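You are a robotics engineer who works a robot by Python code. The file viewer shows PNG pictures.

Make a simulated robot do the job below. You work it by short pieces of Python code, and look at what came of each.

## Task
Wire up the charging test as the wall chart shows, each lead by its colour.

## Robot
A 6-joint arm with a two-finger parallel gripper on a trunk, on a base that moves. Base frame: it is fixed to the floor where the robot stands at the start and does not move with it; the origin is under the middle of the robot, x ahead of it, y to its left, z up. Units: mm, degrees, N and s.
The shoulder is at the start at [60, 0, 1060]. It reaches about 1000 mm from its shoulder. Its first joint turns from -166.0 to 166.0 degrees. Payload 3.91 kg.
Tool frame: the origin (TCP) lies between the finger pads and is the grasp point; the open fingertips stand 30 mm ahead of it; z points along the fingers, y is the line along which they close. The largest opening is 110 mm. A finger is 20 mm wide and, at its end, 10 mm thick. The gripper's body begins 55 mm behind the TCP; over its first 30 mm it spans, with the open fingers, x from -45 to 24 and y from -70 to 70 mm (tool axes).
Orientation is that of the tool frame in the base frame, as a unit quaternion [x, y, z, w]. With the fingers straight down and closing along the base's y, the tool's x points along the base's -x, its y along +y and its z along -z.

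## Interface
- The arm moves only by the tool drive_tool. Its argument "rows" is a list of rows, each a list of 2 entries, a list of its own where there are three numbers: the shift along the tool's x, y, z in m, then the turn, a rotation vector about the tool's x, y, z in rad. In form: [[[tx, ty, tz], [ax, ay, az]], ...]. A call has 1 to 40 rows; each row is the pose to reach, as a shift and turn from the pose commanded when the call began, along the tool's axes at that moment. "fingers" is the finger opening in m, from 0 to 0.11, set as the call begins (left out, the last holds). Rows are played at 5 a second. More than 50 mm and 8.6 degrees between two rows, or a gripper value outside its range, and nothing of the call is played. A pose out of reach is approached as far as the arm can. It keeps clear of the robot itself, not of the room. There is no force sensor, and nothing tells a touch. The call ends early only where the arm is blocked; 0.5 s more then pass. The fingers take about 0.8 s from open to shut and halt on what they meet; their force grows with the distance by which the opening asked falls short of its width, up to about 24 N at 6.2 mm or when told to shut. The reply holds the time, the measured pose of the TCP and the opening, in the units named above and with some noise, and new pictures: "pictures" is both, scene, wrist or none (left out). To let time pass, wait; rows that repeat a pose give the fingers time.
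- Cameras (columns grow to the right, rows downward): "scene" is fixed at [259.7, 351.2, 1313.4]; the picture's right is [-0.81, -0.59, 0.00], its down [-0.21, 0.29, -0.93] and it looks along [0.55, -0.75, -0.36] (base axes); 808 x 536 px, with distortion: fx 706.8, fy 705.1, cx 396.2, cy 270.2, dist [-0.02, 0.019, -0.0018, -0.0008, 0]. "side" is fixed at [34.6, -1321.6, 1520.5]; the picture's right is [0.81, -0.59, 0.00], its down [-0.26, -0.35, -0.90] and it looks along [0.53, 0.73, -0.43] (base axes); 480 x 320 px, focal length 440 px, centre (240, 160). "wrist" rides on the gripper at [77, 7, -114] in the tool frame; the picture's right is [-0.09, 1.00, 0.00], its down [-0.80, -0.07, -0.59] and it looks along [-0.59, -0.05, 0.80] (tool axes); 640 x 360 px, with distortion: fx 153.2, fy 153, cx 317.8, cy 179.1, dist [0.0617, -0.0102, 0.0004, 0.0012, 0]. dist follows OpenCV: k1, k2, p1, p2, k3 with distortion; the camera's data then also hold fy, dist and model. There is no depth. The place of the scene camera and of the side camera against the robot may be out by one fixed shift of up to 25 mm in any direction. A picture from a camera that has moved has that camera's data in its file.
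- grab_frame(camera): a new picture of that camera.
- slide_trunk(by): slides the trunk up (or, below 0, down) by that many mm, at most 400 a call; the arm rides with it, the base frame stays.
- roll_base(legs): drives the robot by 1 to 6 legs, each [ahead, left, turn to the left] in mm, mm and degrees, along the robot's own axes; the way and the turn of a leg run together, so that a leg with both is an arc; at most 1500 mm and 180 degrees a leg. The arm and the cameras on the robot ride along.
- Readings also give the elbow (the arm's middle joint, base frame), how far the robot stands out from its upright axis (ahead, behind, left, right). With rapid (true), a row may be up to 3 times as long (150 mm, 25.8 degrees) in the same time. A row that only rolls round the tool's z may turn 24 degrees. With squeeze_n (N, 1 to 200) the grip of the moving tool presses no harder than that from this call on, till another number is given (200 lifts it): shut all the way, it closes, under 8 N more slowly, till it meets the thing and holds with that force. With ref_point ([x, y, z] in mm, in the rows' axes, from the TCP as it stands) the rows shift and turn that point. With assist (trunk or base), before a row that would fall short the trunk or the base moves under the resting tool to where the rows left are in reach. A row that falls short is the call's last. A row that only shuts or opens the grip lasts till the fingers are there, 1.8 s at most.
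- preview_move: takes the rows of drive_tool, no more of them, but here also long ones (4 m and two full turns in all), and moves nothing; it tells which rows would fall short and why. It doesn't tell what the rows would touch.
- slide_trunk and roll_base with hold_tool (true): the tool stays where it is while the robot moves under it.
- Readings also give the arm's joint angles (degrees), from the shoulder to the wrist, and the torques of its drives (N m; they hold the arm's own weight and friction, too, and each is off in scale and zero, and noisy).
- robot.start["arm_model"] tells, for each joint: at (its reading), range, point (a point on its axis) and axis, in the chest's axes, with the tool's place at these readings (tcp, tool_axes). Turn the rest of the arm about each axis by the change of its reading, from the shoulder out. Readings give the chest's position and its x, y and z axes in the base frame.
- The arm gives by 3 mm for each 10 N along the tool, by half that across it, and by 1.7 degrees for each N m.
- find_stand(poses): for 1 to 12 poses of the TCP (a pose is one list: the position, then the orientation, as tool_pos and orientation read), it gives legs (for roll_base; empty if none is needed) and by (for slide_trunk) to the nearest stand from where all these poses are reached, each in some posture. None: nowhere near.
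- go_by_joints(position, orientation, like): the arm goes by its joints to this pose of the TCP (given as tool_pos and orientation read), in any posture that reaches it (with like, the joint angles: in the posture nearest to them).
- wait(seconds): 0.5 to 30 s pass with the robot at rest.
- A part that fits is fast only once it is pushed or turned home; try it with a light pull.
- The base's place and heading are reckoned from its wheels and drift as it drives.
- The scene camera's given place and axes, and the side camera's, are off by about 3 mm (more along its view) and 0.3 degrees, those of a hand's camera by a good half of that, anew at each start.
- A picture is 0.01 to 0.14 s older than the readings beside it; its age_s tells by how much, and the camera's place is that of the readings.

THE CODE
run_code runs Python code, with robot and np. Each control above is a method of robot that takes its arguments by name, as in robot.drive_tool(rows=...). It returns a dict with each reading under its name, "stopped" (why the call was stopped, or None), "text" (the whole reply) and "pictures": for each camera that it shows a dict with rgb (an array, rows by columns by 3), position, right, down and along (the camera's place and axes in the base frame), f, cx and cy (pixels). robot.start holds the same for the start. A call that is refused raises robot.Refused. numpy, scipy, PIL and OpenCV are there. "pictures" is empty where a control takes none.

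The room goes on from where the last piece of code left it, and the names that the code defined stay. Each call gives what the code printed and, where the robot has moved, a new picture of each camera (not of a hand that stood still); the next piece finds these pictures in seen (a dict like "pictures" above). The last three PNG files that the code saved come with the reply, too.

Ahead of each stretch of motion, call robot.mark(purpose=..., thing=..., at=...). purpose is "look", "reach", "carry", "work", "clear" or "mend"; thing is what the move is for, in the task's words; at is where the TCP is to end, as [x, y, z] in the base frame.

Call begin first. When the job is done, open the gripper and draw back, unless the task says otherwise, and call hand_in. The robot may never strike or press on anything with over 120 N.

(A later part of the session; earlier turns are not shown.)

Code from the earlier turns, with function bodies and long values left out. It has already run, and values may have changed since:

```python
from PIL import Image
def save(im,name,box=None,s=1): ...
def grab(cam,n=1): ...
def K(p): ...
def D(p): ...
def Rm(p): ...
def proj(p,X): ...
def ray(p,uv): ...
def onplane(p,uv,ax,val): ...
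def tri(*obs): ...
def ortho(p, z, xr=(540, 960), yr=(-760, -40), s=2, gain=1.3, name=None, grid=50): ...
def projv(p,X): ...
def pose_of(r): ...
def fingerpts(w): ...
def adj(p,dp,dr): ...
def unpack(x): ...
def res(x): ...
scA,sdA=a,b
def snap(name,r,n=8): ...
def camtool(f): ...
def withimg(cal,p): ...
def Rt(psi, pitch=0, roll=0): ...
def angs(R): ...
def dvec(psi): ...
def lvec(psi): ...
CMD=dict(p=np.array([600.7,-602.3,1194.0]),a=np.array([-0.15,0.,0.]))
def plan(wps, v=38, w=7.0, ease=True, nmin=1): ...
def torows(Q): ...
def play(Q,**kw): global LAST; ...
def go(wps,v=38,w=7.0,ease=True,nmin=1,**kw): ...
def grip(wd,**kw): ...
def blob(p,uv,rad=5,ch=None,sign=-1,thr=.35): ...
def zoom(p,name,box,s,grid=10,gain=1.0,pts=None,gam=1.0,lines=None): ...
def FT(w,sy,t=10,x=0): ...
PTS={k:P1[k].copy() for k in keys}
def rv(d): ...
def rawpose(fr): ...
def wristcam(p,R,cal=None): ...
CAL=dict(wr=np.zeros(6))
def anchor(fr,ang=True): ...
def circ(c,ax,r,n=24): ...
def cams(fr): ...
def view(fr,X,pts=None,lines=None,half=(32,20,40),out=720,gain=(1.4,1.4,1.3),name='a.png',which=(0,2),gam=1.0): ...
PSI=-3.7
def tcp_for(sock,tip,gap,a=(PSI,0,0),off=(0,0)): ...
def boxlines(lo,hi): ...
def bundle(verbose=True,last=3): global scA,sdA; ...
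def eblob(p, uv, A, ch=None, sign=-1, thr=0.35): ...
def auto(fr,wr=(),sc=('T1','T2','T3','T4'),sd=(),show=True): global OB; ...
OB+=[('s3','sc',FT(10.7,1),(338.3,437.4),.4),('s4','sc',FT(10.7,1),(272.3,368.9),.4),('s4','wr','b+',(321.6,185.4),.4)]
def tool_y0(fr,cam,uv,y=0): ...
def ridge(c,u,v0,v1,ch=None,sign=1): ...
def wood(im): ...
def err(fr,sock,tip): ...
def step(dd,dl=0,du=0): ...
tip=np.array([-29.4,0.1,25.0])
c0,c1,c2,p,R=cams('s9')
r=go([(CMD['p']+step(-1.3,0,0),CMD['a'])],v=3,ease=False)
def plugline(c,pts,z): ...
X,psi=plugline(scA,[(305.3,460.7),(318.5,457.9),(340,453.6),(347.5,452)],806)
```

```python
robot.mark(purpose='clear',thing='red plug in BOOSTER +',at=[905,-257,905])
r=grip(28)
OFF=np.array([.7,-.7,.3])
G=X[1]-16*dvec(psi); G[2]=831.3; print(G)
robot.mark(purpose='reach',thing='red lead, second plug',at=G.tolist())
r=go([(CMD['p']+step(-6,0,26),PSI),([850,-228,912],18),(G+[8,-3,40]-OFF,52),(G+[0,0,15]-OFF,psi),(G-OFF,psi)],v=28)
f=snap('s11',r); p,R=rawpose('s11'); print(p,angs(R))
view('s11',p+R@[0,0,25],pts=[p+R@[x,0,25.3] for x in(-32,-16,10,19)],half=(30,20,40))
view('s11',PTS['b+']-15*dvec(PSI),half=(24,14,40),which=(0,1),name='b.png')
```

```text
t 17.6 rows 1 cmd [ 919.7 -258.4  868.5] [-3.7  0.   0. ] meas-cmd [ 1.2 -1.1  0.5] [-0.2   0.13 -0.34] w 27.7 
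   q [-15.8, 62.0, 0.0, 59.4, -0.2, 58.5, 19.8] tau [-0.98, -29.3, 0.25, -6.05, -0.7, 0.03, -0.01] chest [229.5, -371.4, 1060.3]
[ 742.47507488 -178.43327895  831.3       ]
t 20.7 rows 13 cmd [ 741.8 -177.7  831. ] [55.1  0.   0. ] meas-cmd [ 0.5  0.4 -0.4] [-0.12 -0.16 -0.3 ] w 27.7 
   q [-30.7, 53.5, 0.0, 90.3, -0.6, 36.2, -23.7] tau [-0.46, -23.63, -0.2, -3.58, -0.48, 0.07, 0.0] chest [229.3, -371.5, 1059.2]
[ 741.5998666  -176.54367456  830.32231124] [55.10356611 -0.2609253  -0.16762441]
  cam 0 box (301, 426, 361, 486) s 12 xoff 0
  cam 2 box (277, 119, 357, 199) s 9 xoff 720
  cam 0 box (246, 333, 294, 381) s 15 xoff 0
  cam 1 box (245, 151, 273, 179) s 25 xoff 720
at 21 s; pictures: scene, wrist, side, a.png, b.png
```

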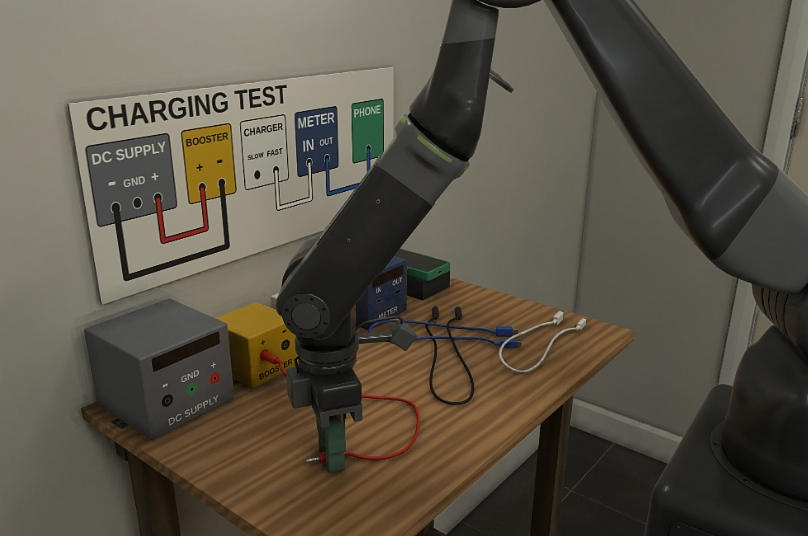

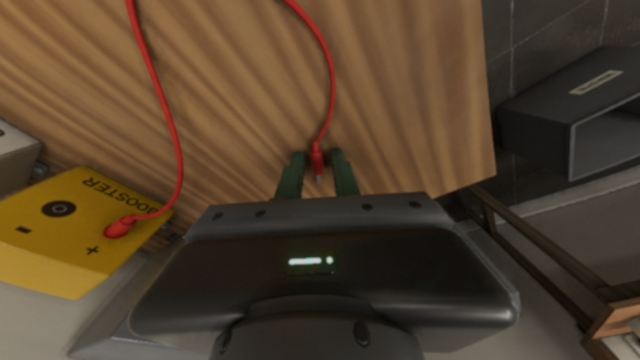

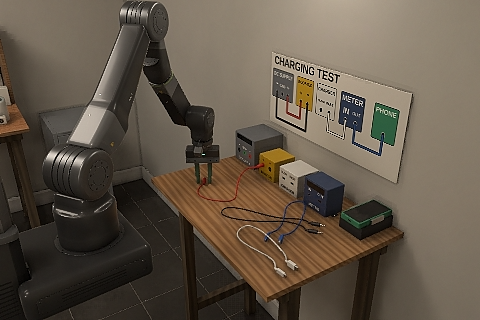

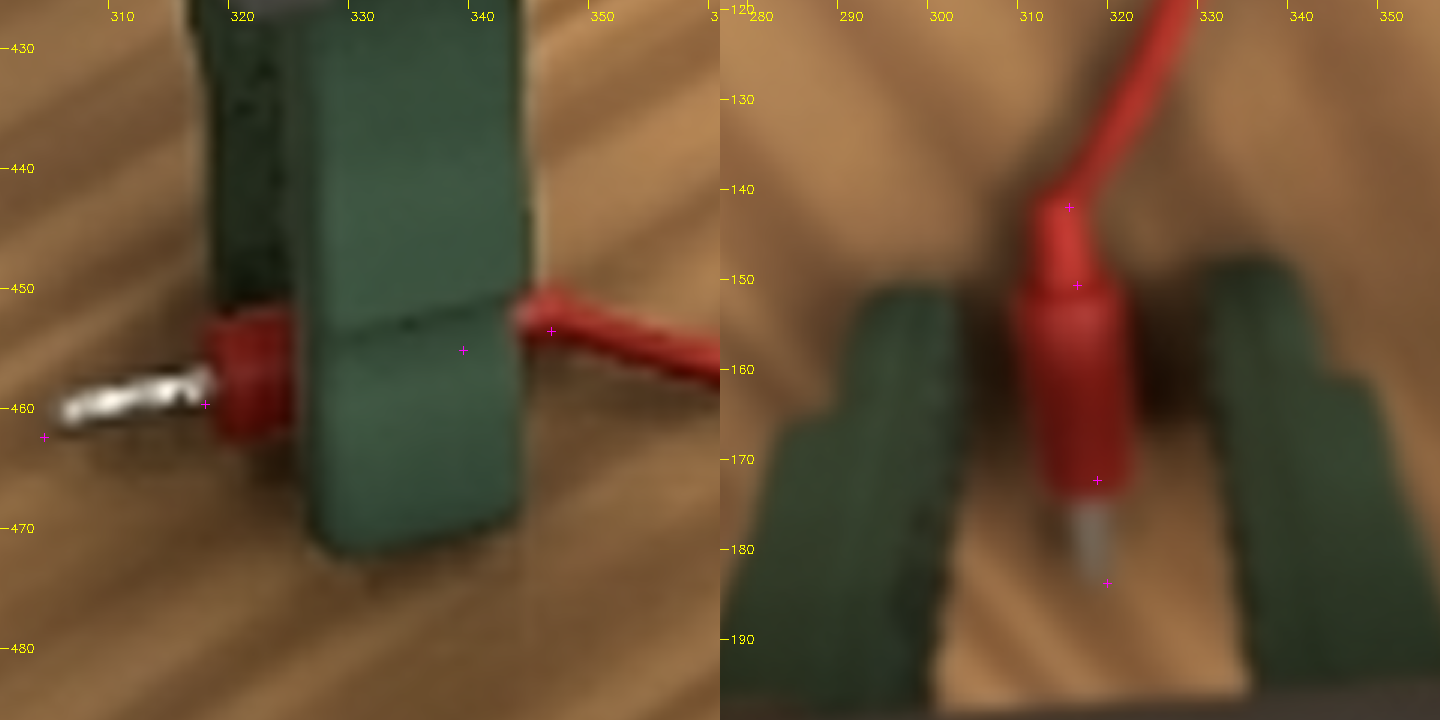

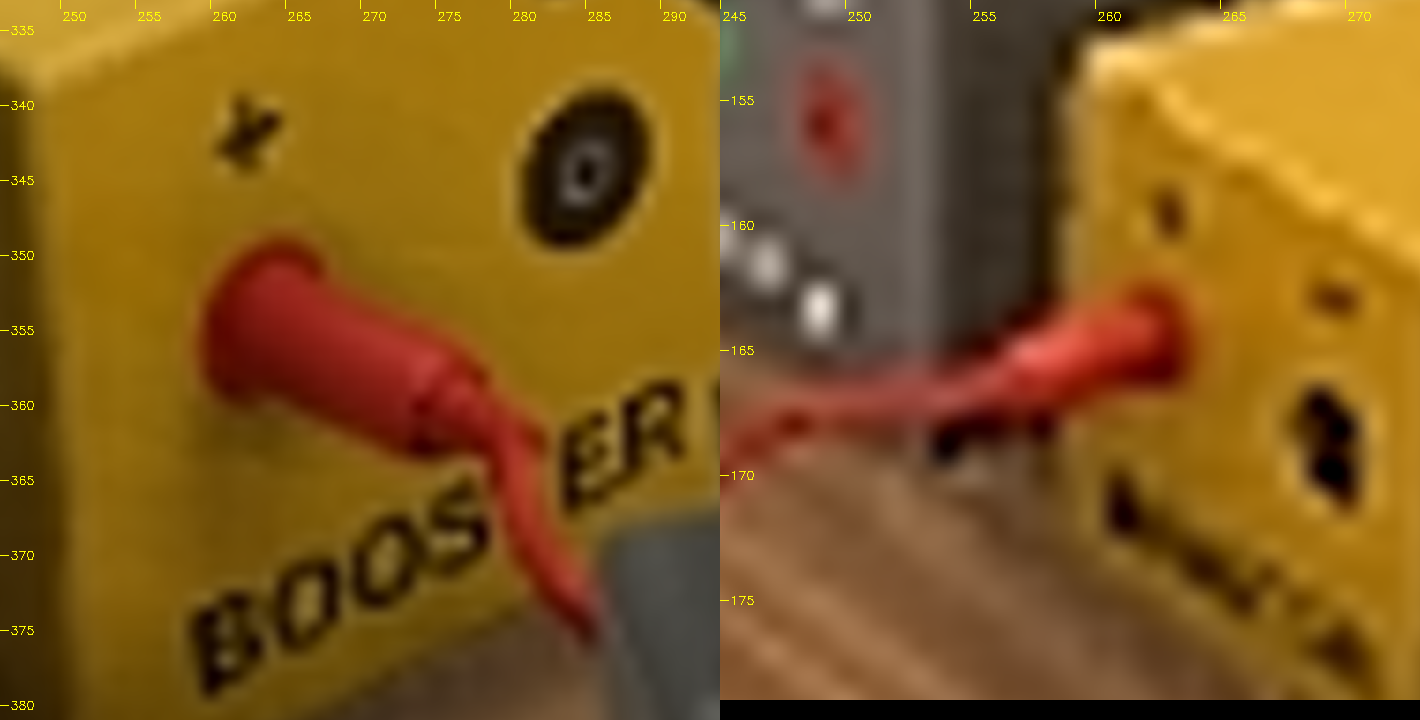

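```python
r=grip(0)
f=snap('s12',r)
auto('s12',wr=('b-',),sc=(),sd=('T1','T2','T3','T4')); p,R=rawpose('s12'); print(p,angs(R))
w=r['width']
L=boxlines((-10,w/2,7),(10,w/2+10,30))
view('s12',p+R@[-5,0,25],pts=[p+R@[x,0,25.] for x in(-32,-16,10,19)],half=(24,20,30),lines=[p+l@R.T for l in L])
```

```text
t 21.4 rows 1 cmd [ 741.8 -177.7  831. ] [55.1  0.   0. ] meas-cmd [ 0.6  0.6 -0.3] [-0.12 -0.31 -0.35] w 10.7 
   q [-30.8, 53.5, 0.0, 90.3, -0.6, 36.3, -23.7] tau [-0.61, -24.35, 0.36, -3.3, -0.48, -0.04, 0.02] chest [229.4, -371.5, 1059.2]
 wr b- [ 57.91 208.14] [3.12 0.47] 62
 sd T1 [216. 160.] [ 0.27 -0.09] 46
 sd T2 [210. 160.] [ 0.5  -0.17] 40
 sd T3 [194.58 161.33] [0.32 0.95] 25
 sd T4 [188.46 161.43] [0.44 0.97] 23
[ 741.68965146 -176.29538785  830.46926411] [55.1057914  -0.35679839 -0.16657722]
  cam 0 box (303, 433, 351, 481) s 15 xoff 0
  cam 2 box (287, 133, 347, 193) s 12 xoff 720
at 21 s; pictures: scene, wrist, side, a.png
```

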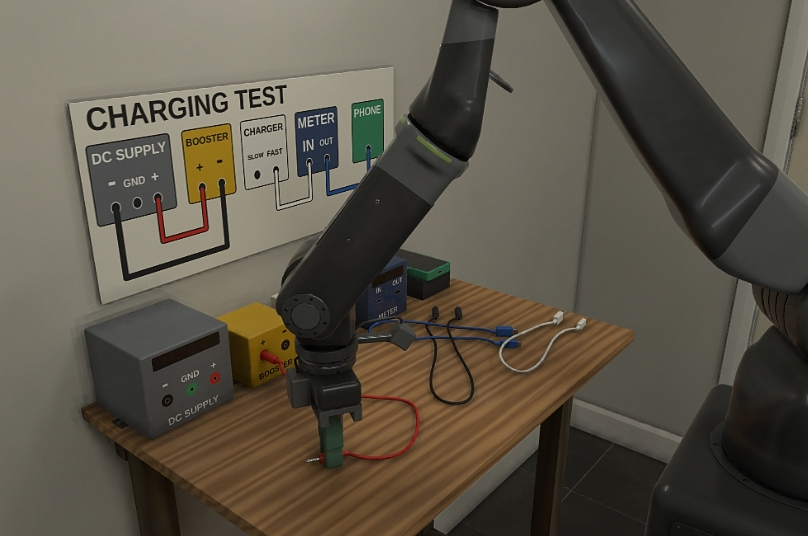

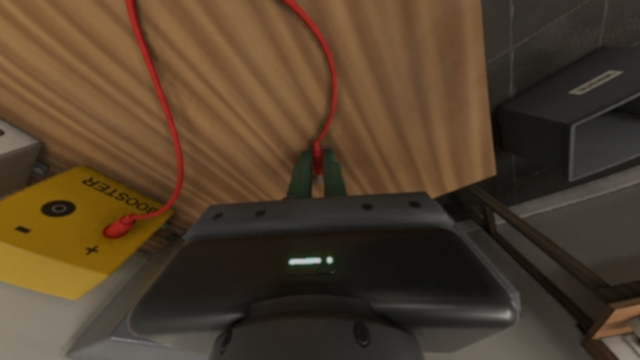

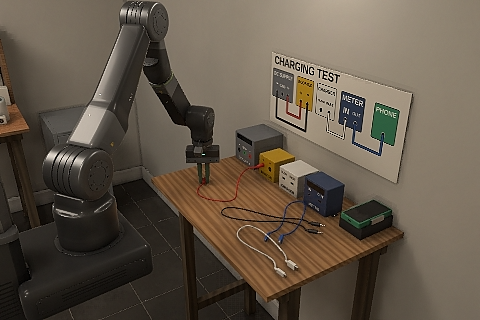

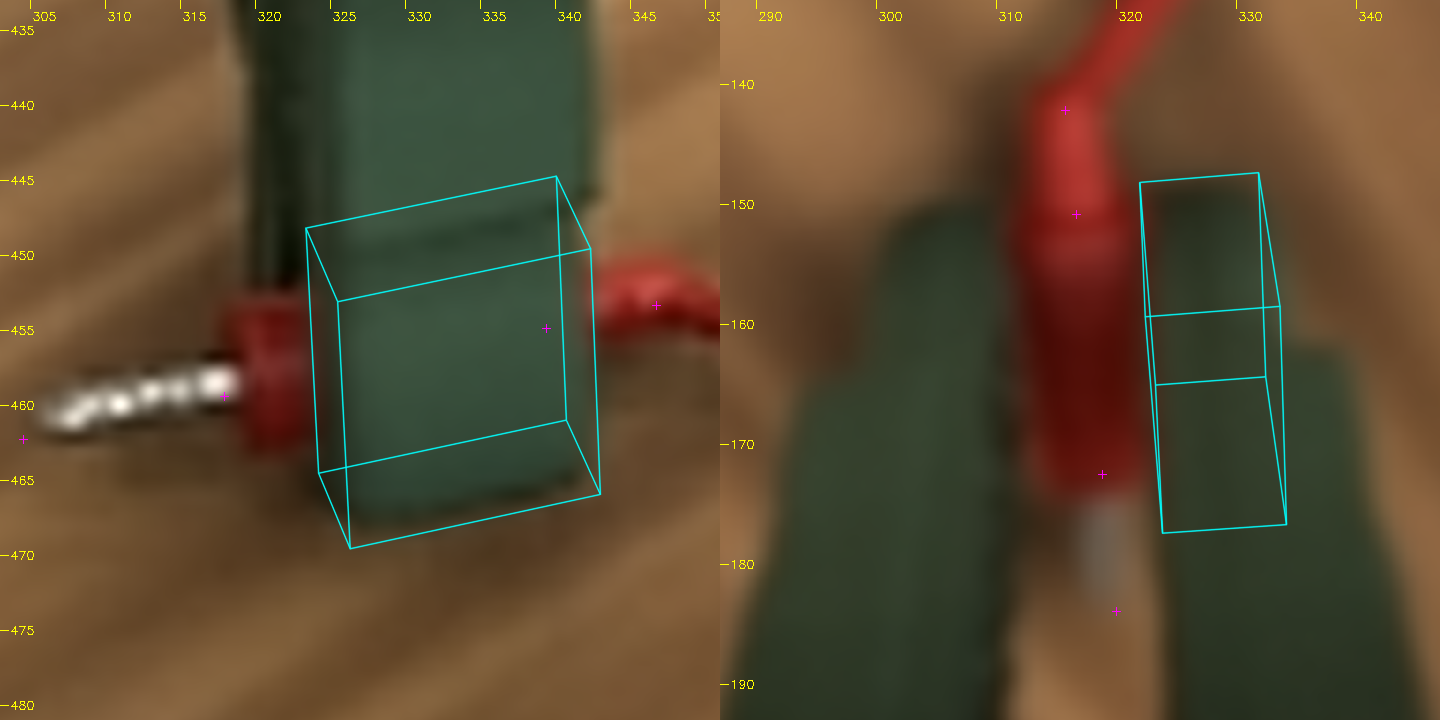

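```python
OB+=[('s12','sc',FT(10.7,1),(334.6,466.9),.3)]
bundle(last=1)
for uv in [(305.3,461),(311,459.9),(318.6,458.2),(347,452.4)]: print(tool_y0('s12',0,uv).round(2))
tip=np.array([-31.2,0,24.8])
OFF=np.array([.8,-1.4,.8])
T=tcp_for('dc+',tip,3)-OFF
robot.mark(purpose='carry',thing='red lead to DC SUPPLY +',at=tcp_for('dc+',tip,-16).tolist())
r=go([([752,-174,858],48),(T-30*dvec(PSI)+[0,0,2],1),(T-8*dvec(PSI),PSI),(T,PSI)],v=25)
f=snap('s13',r)
auto('s13',wr=('dc-','gnd','b-','slow','fast')); bundle(last=1); e=err('s13','dc+',tip)
p,R=CAL['T']['s13']
view('s13',PTS['dc+']-8*dvec(PSI),pts=[p+R@(tip+[x,0,0]) for x in(0,16,42,51)]+[PTS['dc+']],half=(24,20,30),gain=(1.6,1.4,1.8))
```

```text
cost 71.7 n 207
sc [14.32 -7.08 -1.08] [ 0.08  0.09 -0.37] sd [15.08 -9.08  2.29] [ 0.1  -0.05 -0.08] wr [-1.01  0.79  1.65  0.02 -0.03 -0.03] z,psi,d [844.55  -3.78 950.88  23.19 -63.63  45.93  25.25]
s12 [ 0.49 -0.98  0.09 -0.01 -0.06 -0.07] [ 742.18 -177.27  830.56] [55.03 -0.33 -0.22]
[-31.23   0.    24.56]
[-24.44   0.    24.7 ]
[-15.33   0.    24.55]
[19.23  0.   24.79]
t 24.3 rows 12 cmd [ 906.4 -173.4  868.5] [-3.7  0.   0. ] meas-cmd [ 0.3 -1.5 -1.3] [0.26 0.   0.  ] w 10.7 
   q [-23.3, 62.9, 0.0, 57.6, 0.0, 59.3, 26.9] tau [-0.08, -30.26, 0.06, -5.86, -0.87, -0.12, -0.04] chest [229.5, -371.8, 1059.5]
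 wr dc- [383.73 182.3 ] [-1.25 -0.74] 49
 wr gnd [350.24 184.68] [-1.1  -0.31] 37
 wr b- [213.35 193.48] [-0.55 -0.52] 71
 wr slow [145.29 197.74] [-0.5  -0.47] 108
 wr fast [106.57 200.46] [-0.65 -0.38] 99
 sc T1 [265.49 318.13] [-0.41 -0.38] 47
 sc T2 [252.67 323.52] [-0.56 -0.41] 35
 sc T3 [219.91 337.5 ] [-0.5 -0.5] 37
 sc T4 [205.65 343.67] [-0.5  -0.42] 34
cost 75.6 n 216
sc [14.64 -7.09 -1.27] [ 0.07  0.1  -0.39] sd [15.18 -9.03  2.29] [ 0.11 -0.04 -0.09] wr [-1.01  0.8   1.66  0.02 -0.03 -0.03] z,psi,d [844.52  -3.78 950.81  23.2  -63.63  45.92  25.24]
s13 [ 0.11  0.73  0.77  0.08 -0.04  0.05] [ 906.84 -173.78  868.24] [-3.37 -0.01  0.2 ]
tip rel. socket (depth,left,up) [-3.39  1.4  -1.04] ang [-3.37 -0.01  0.2 ]
  cam 0 box (194, 355, 242, 403) s 15 xoff 0
  cam 2 box (288, 151, 348, 211) s 12 xoff 720
at 24 s; pictures: scene, wrist, side, a.png
```

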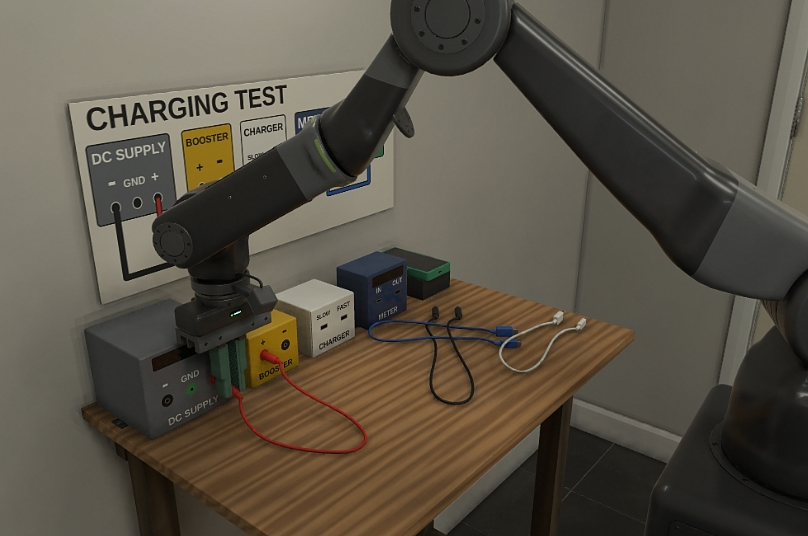

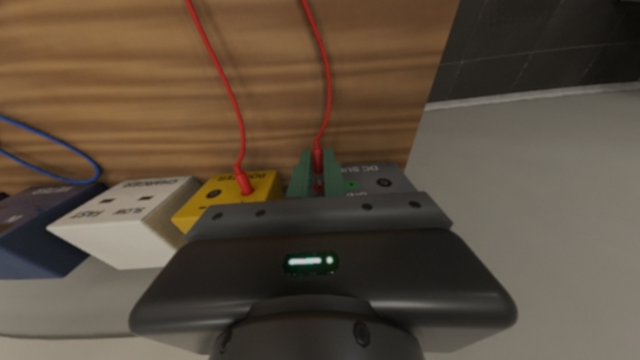

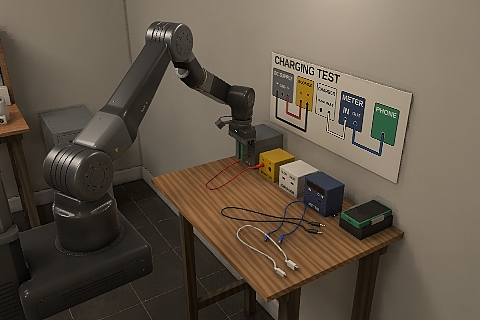

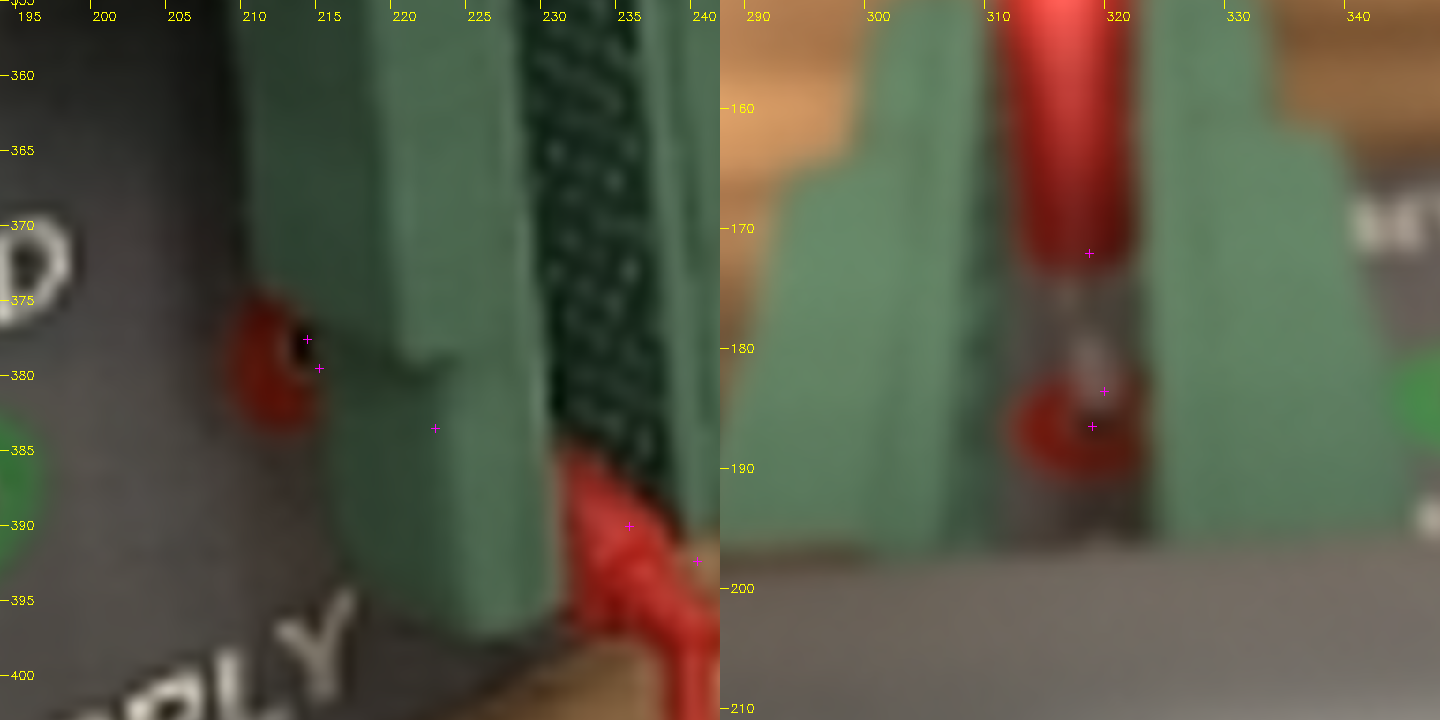

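```python
tip=np.array([-31.2,-0.2,24.6])
robot.mark(purpose='work',thing='red plug into DC SUPPLY +',at=tcp_for('dc+',tip,-16).tolist())
def pushrows(P):
    return play([np.r_[p,CMD['a']] for p in P])
def enter(e,depth):
    b=CMD['p']+step(0,-e[1],-e[2]); ds=np.r_[-2.0,-1.2,np.linspace(-1.2,depth,int(np.ceil((depth+1.2)/2.6))+1)[1:]]
    ds=np.maximum(ds,e[0])
    pushrows([b+step(d-e[0]) for d in ds]); return b+step(-e[0])   # commanded TCP with the tip at the face
e=err('s13','dc+',tip)
B0=enter(e,5.5)
t6=LAST['joint torques'][5]
if t6>-1.6:
    r=pushrows([B0+step(d) for d in (8.5,11.5,14.5,17,19,20)])
f=snap('s14',LAST)
auto('s14',wr=('dc-','gnd','b-','slow','fast'),show=False); bundle(last=1); e=err('s14','dc+',tip)
p,R=CAL['T']['s14']
view('s14',PTS['dc+']-8*dvec(PSI),pts=[p+R@(tip+[x,0,0]) for x in(0,16,42,51)]+[PTS['dc+']],half=(24,20,30),gain=(1.6,1.4,1.8))
```

```text
tip rel. socket (depth,left,up) [-3.39  1.2  -0.85] ang [-3.37 -0.01  0.2 ]
t 25.5 rows 5 cmd [ 915.2 -175.2  869.4] [-3.7  0.   0. ] meas-cmd [-3.6  0.3 -0.3] [-0.2  -0.69 -0.02] w 10.7 
   q [-23.0, 63.7, 0.0, 55.7, 0.3, 61.3, 26.9] tau [1.76, -31.57, 0.3, -11.33, -1.95, -2.8, -0.01] chest [227.7, -371.5, 1059.4]
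cost 80.7 n 225
sc [14.95 -7.14 -1.45] [ 0.06  0.11 -0.4 ] sd [15.29 -9.05  2.28] [ 0.11 -0.04 -0.08] wr [-1.    0.81  1.68  0.02 -0.03 -0.03] z,psi,d [844.47  -3.78 950.73  23.2  -63.6   45.93  25.26]
s14 [ 0.15  0.81  0.67  0.02 -0.06 -0.  ] [ 911.17 -175.13  869.17] [-3.91 -0.74 -0.  ]
tip rel. socket (depth,left,up) [ 0.77 -0.13 -0.26] ang [-3.91 -0.74 -0.  ]
  cam 0 box (194, 355, 242, 403) s 15 xoff 0
  cam 2 box (289, 147, 349, 207) s 12 xoff 720
at 26 s; pictures: scene, wrist, side, a.png
```

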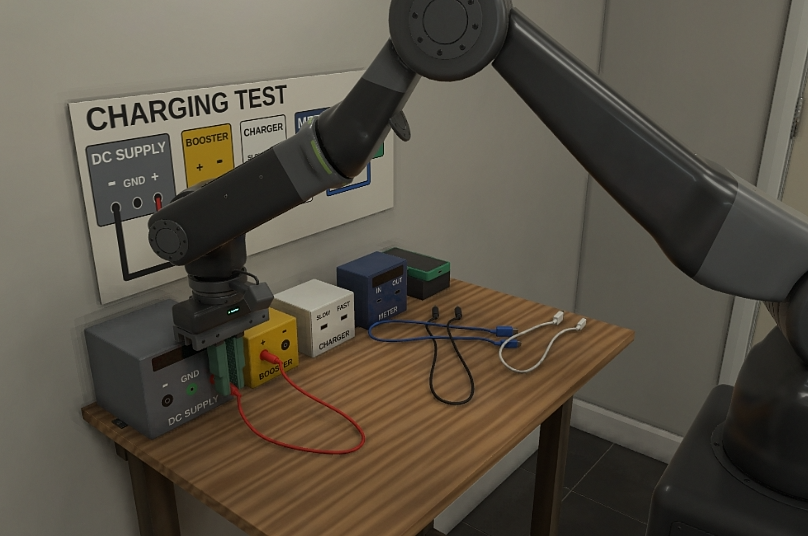

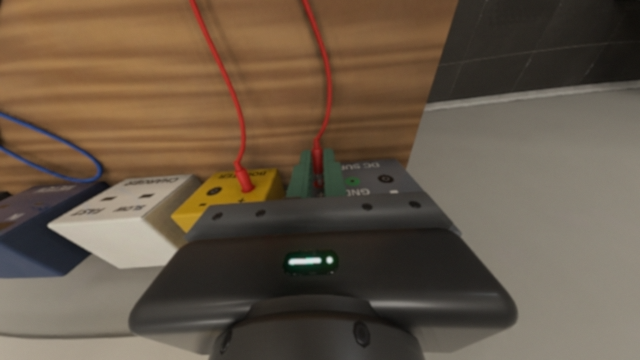

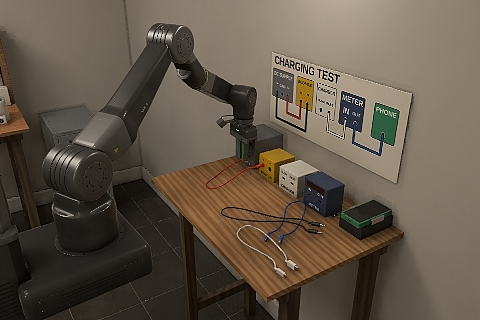

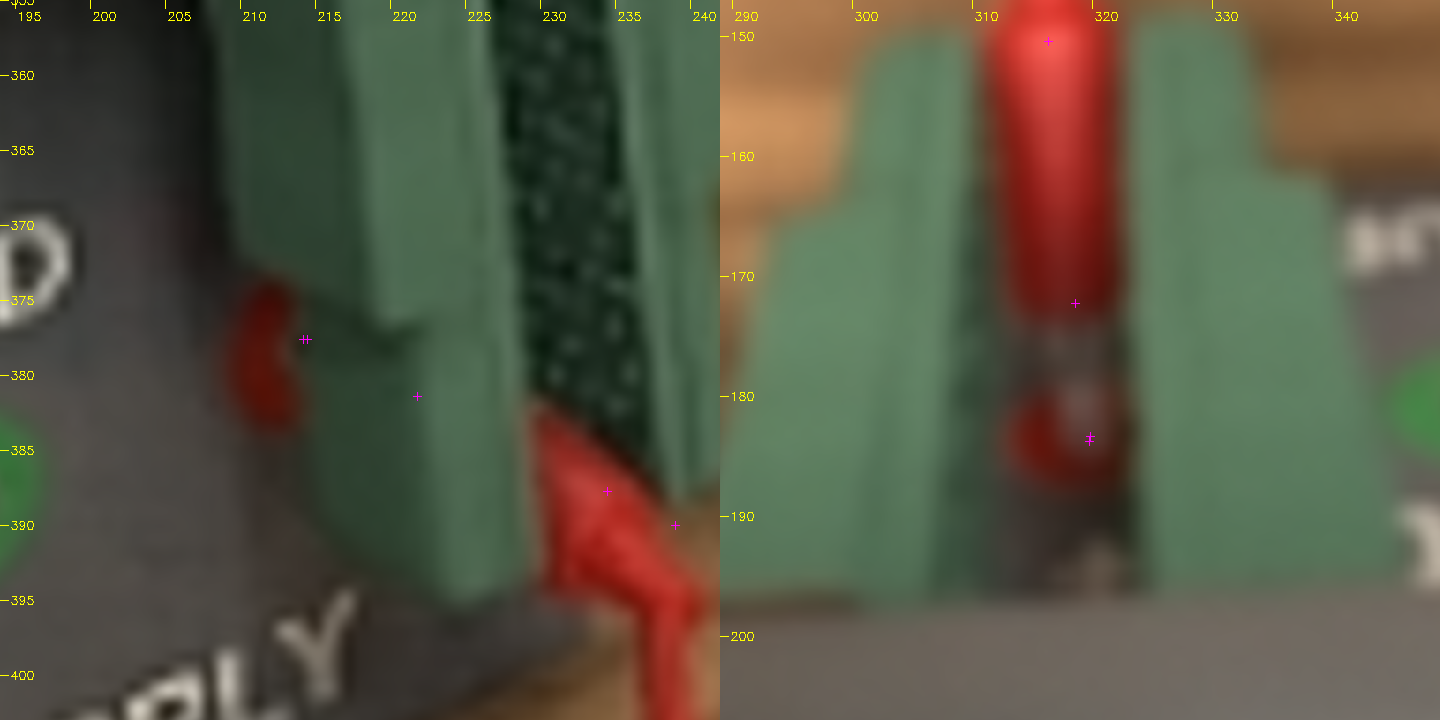

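```python
def cyl(p,R,tip,prof,pitch=0):
    d=np.array([np.cos(np.radians(pitch)),0,np.sin(np.radians(pitch))])
    L=[]
    for s,rr in prof: L.append(p+circ(tip+s*d,d,rr)@R.T)
    return L
BAN=[(0.5,1.5),(16,2),(16,6),(42,6),(42,3.3),(51,2.8)]
ims=[]
for fr,tp_ in(('s5',[-29.4,.1,25]),('s13',tip),('s14',tip)):
    c0,c1,c2,p,R=cams(fr); X=p+R@[5,0,25]; u=projv(c0,X)[0].astype(int); b=(u[0]-18,u[1]-16,u[0]+18,u[1]+20)
    a=zoom(c0,None,b,14,5,1.8,lines=[projv(c0,l) for l in cyl(p,R,np.array(tp_),BAN)]); bb=zoom(c0,None,b,14,5,1.8)
    ims.append(np.vstack([a,bb]))
Image.fromarray(np.hstack(ims)).save('a.png')
ims=[]
for fr,tp_ in(('s5',[-29.4,.1,25]),('s12',tip),('s13',tip),('s14',tip)):
    c0,c1,c2,p,R=cams(fr)
    ims.append(zoom(c2,None,(303,128,333,195),13,5,1.7,lines=[projv(c2,l) for l in cyl(p,R,np.array(tp_),BAN)]))
Image.fromarray(np.hstack(ims)).save('b.png')
ims=[]
for fr,tp_ in(('s5',[-29.4,.1,25]),('s13',tip),('s14',tip)):
    c0,c1,c2,p,R=cams(fr); X=p+R@[0,0,25]; u=projv(c1,X)[0].astype(int); b=(u[0]-13,u[1]-12,u[0]+13,u[1]+12)
    ims.append(zoom(c1,None,b,20,5,1.8,lines=[projv(c1,l) for l in cyl(p,R,np.array(tp_),BAN)]))
Image.fromarray(np.hstack(ims)).save('c.png')
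```

```text
at 26 s; pictures: a.png, b.png, c.png
```

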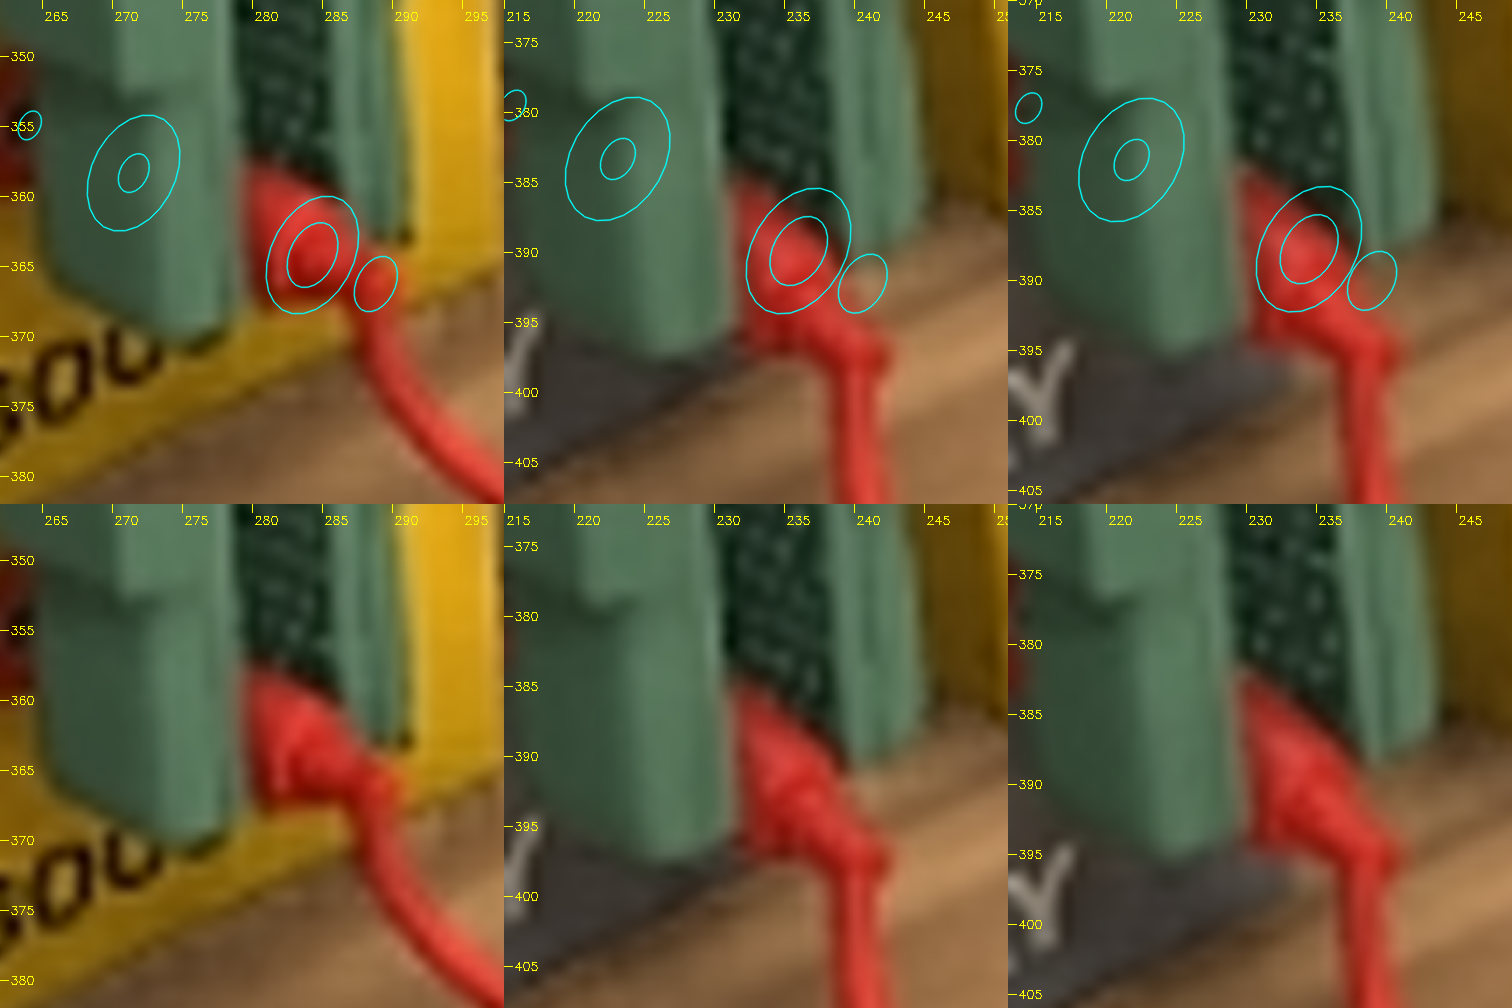

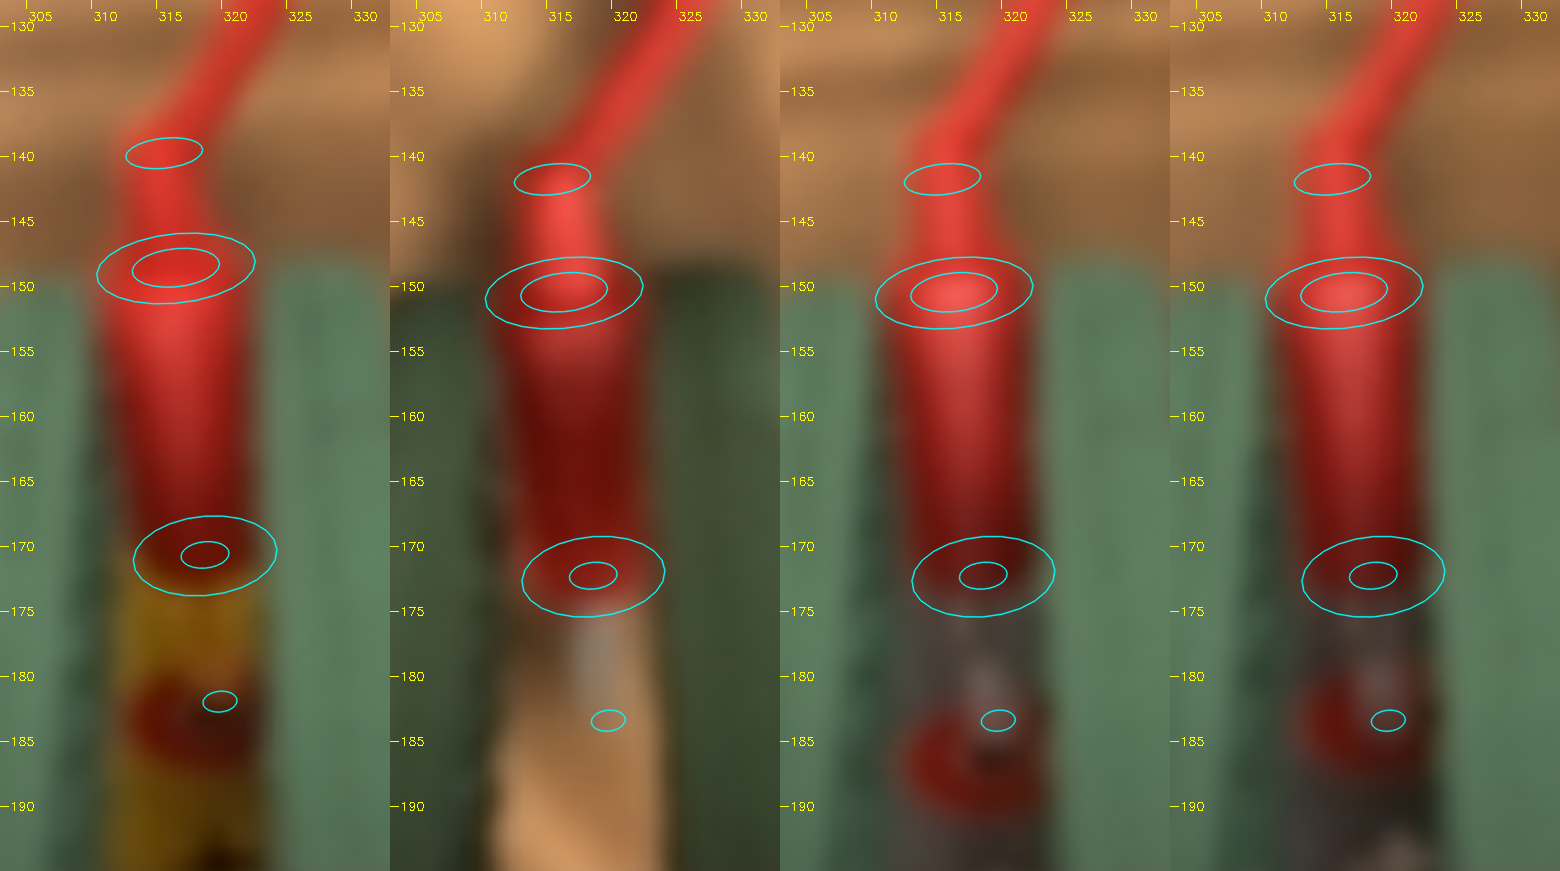

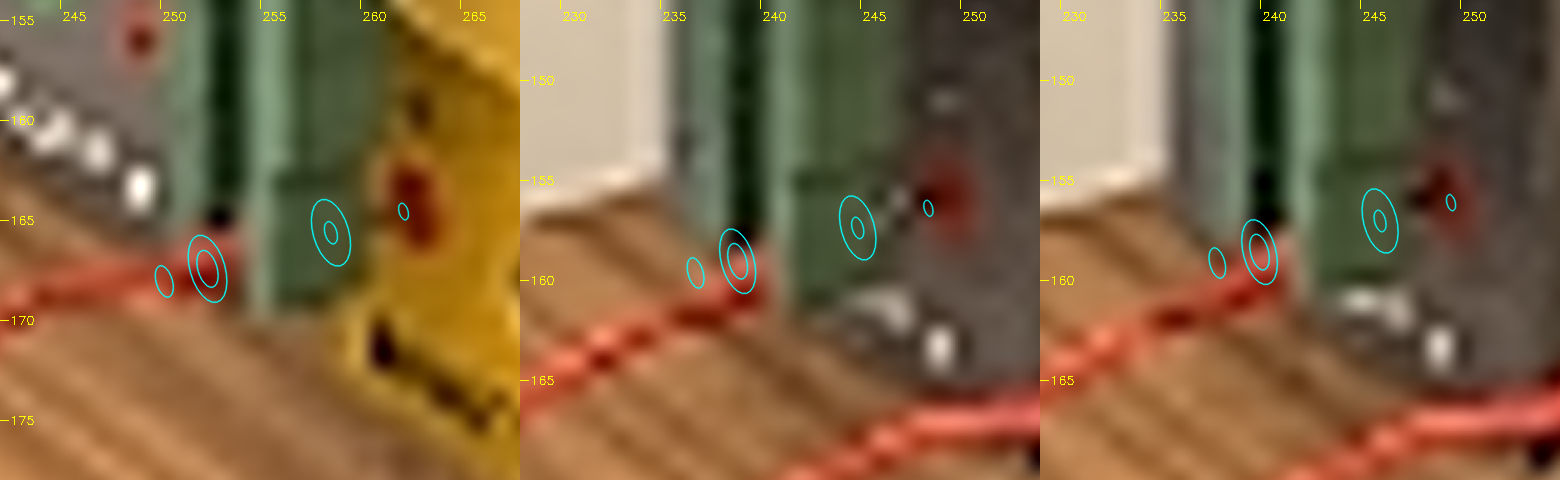

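```python
print('rear, scene',tool_y0('s13',0,(240.7,397.4)).round(1),tool_y0('s14',0,(239.2,395.1)).round(1), 'ref s5',tool_y0('s5',0,(288.6,366.4)).round(1))
print('body rear',tool_y0('s13',0,(235.2,392.6)).round(1),tool_y0('s14',0,(233.6,390.2)).round(1), 'ref s5',tool_y0('s5',0,(283.3,363.4)).round(1))
wc=wristcam(np.zeros(3),np.eye(3))
for v in (184,184.8):
    for z in (21,22,23,24,25): print(v,onplane(wc,(319.5,v),2,z).round(1))
ims=[]
for fr in ('s12','s13','s14'):
    c0,c1,c2,p,R=cams(fr)
    ims.append(zoom(c2,None,(310,168,328,194),26,2,2.2))
Image.fromarray(np.hstack(ims)).save('a.png')
ims=[]
for fr in ('s13','s14'):
    c0,c1,c2,p,R=cams(fr)
    ims.append(zoom(c1,None,(232,148,254,166),32,2,2.2,pts=projv(c1,np.array([p+R@[-31,0,z] for z in (20,25)]))))
Image.fromarray(np.hstack(ims)).save('b.png')
ims=[]
for fr in ('s13','s14'):
    c0,c1,c2,p,R=cams(fr)
    ims.append(zoom(c0,None,(205,368,225,388),32,2,2.8,pts=projv(c0,np.array([p+R@[-31,0,z] for z in (20,25)]))))
Image.fromarray(np.hstack(ims)).save('c.png')
```

```text
rear, scene [19.3  0.  32.3] [19.4  0.  32.1] ref s5 [21.   0.  25.5]
body rear [ 8.8  0.  29.2] [ 8.7  0.  28.9] ref s5 [10.5  0.  24.6]
184 [-28.7  -0.3  21. ]
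184 [-29.5  -0.4  22. ]
184 [-30.3  -0.5  23. ]
184 [-31.1  -0.5  24. ]
184 [-31.9  -0.6  25. ]
184.8 [-29.9  -0.4  21. ]
184.8 [-30.7  -0.5  22. ]
184.8 [-31.5  -0.6  23. ]
184.8 [-32.3  -0.6  24. ]
184.8 [-33.1  -0.7  25. ]
at 26 s; pictures: a.png, b.png, c.png
```

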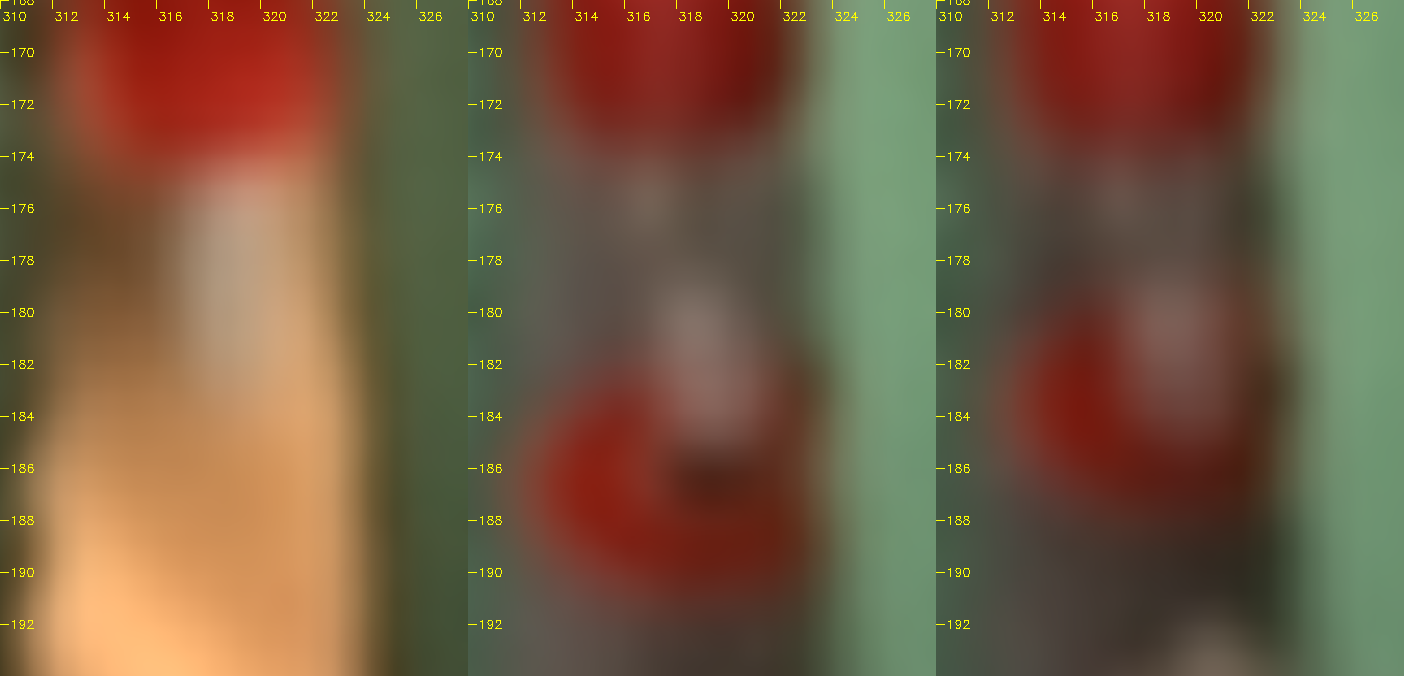

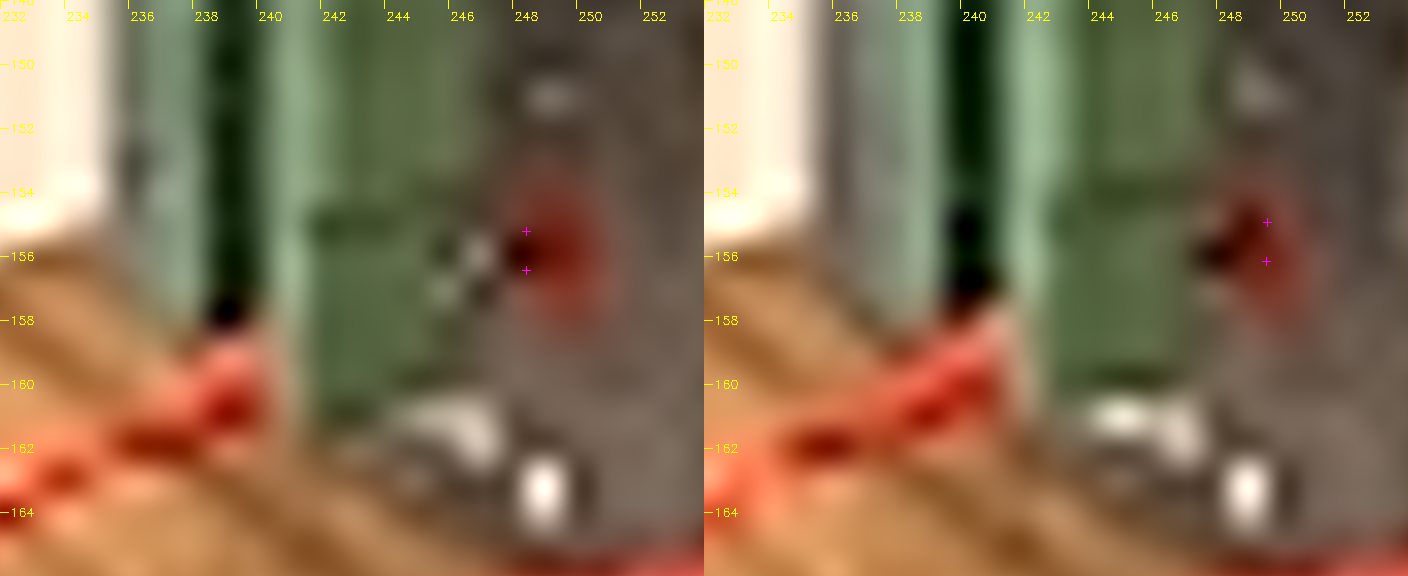

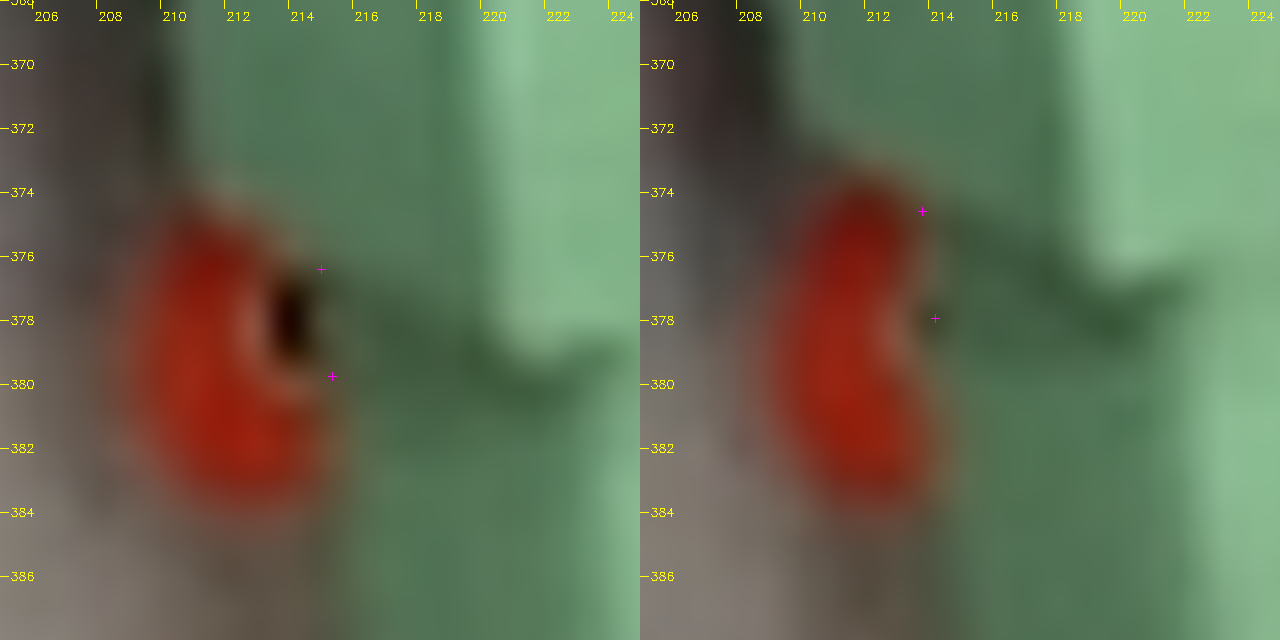

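```python
tip=np.array([-30.7,-0.3,21.3]); OFF=np.array([.45,-.4,-.3])
A=(PSI,-8.5,0)
T=tcp_for('dc+',tip,3,A)-OFF
robot.mark(purpose='mend',thing='red plug tilted in the grip',at=T.tolist())
print(T,CMD['p'])
r=go([(CMD['p']+step(-7),CMD['a']),(T,A)],v=4,w=3,ease=False)
f=snap('s15',r)
auto('s15',wr=('dc-','gnd','b-','slow','fast'),show=False); bundle(last=1); e=err('s15','dc+',tip)
def closeup(fr,tp_,pitch,sock,prof=BAN):
    c0,c1,c2,p,R=cams(fr); L=cyl(p,R,np.array(tp_),prof,pitch); rows=[]
    for LL in (L,[]):
        X=p+R@[-5,0,25]
        u=projv(c0,X)[0].astype(int); a=zoom(c0,None,(u[0]-21,u[1]-16,u[0]+21,u[1]+19),14,5,2.0,lines=[projv(c0,l) for l in LL],pts=projv(c0,PTS[sock]) if LL else None)
        u=projv(c1,X)[0].astype(int); b=zoom(c1,None,(u[0]-10,u[1]-7,u[0]+10,u[1]+7),35,5,2.0,lines=[projv(c1,l) for l in LL],pts=projv(c1,PTS[sock]) if LL else None)
        c=zoom(c2,None,(308,160,330,195),14,5,2.0,lines=[projv(c2,l) for l in LL],pts=projv(c2,PTS[sock]) if LL else None)
        rows.append(np.hstack([a,b,c]))
    Image.fromarray(np.vstack(rows)).save('a.png')
closeup('s15',tip,11.8,'dc+')
```

```text
[ 910.6250919  -174.60182266  870.33430144] [ 915.20879626 -175.20143186  869.36892245]
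t 27.0 rows 5 cmd [ 910.6 -174.6  870.3] [-3.7 -8.5  0. ] meas-cmd [-0.1 -1.9 -0.1] [-0.08  0.    0.18] w 10.7 
   q [-21.9, 66.4, 0.0, 48.9, 3.9, 72.2, 24.4] tau [-0.72, -31.23, 0.3, -6.33, -0.61, 0.13, 0.01] chest [229.9, -370.0, 1058.6]
cost 86.5 n 234
sc [15.16 -7.32 -1.59] [ 0.06  0.11 -0.4 ] sd [15.29 -9.04  2.23] [ 0.11 -0.03 -0.09] wr [-1.    0.85  1.75  0.04 -0.03 -0.02] z,psi,d [844.44  -3.77 950.68  23.2  -63.55  45.94  25.25]
s15 [ 0.22  1.22  0.25 -0.14 -0.06 -0.03] [ 911.04 -175.13  870.46] [-3.78 -8.44  0.16]
tip rel. socket (depth,left,up) [-2.96  0.03  0.48] ang [-3.78 -8.44  0.16]
at 27 s; pictures: scene, wrist, side, a.png
```

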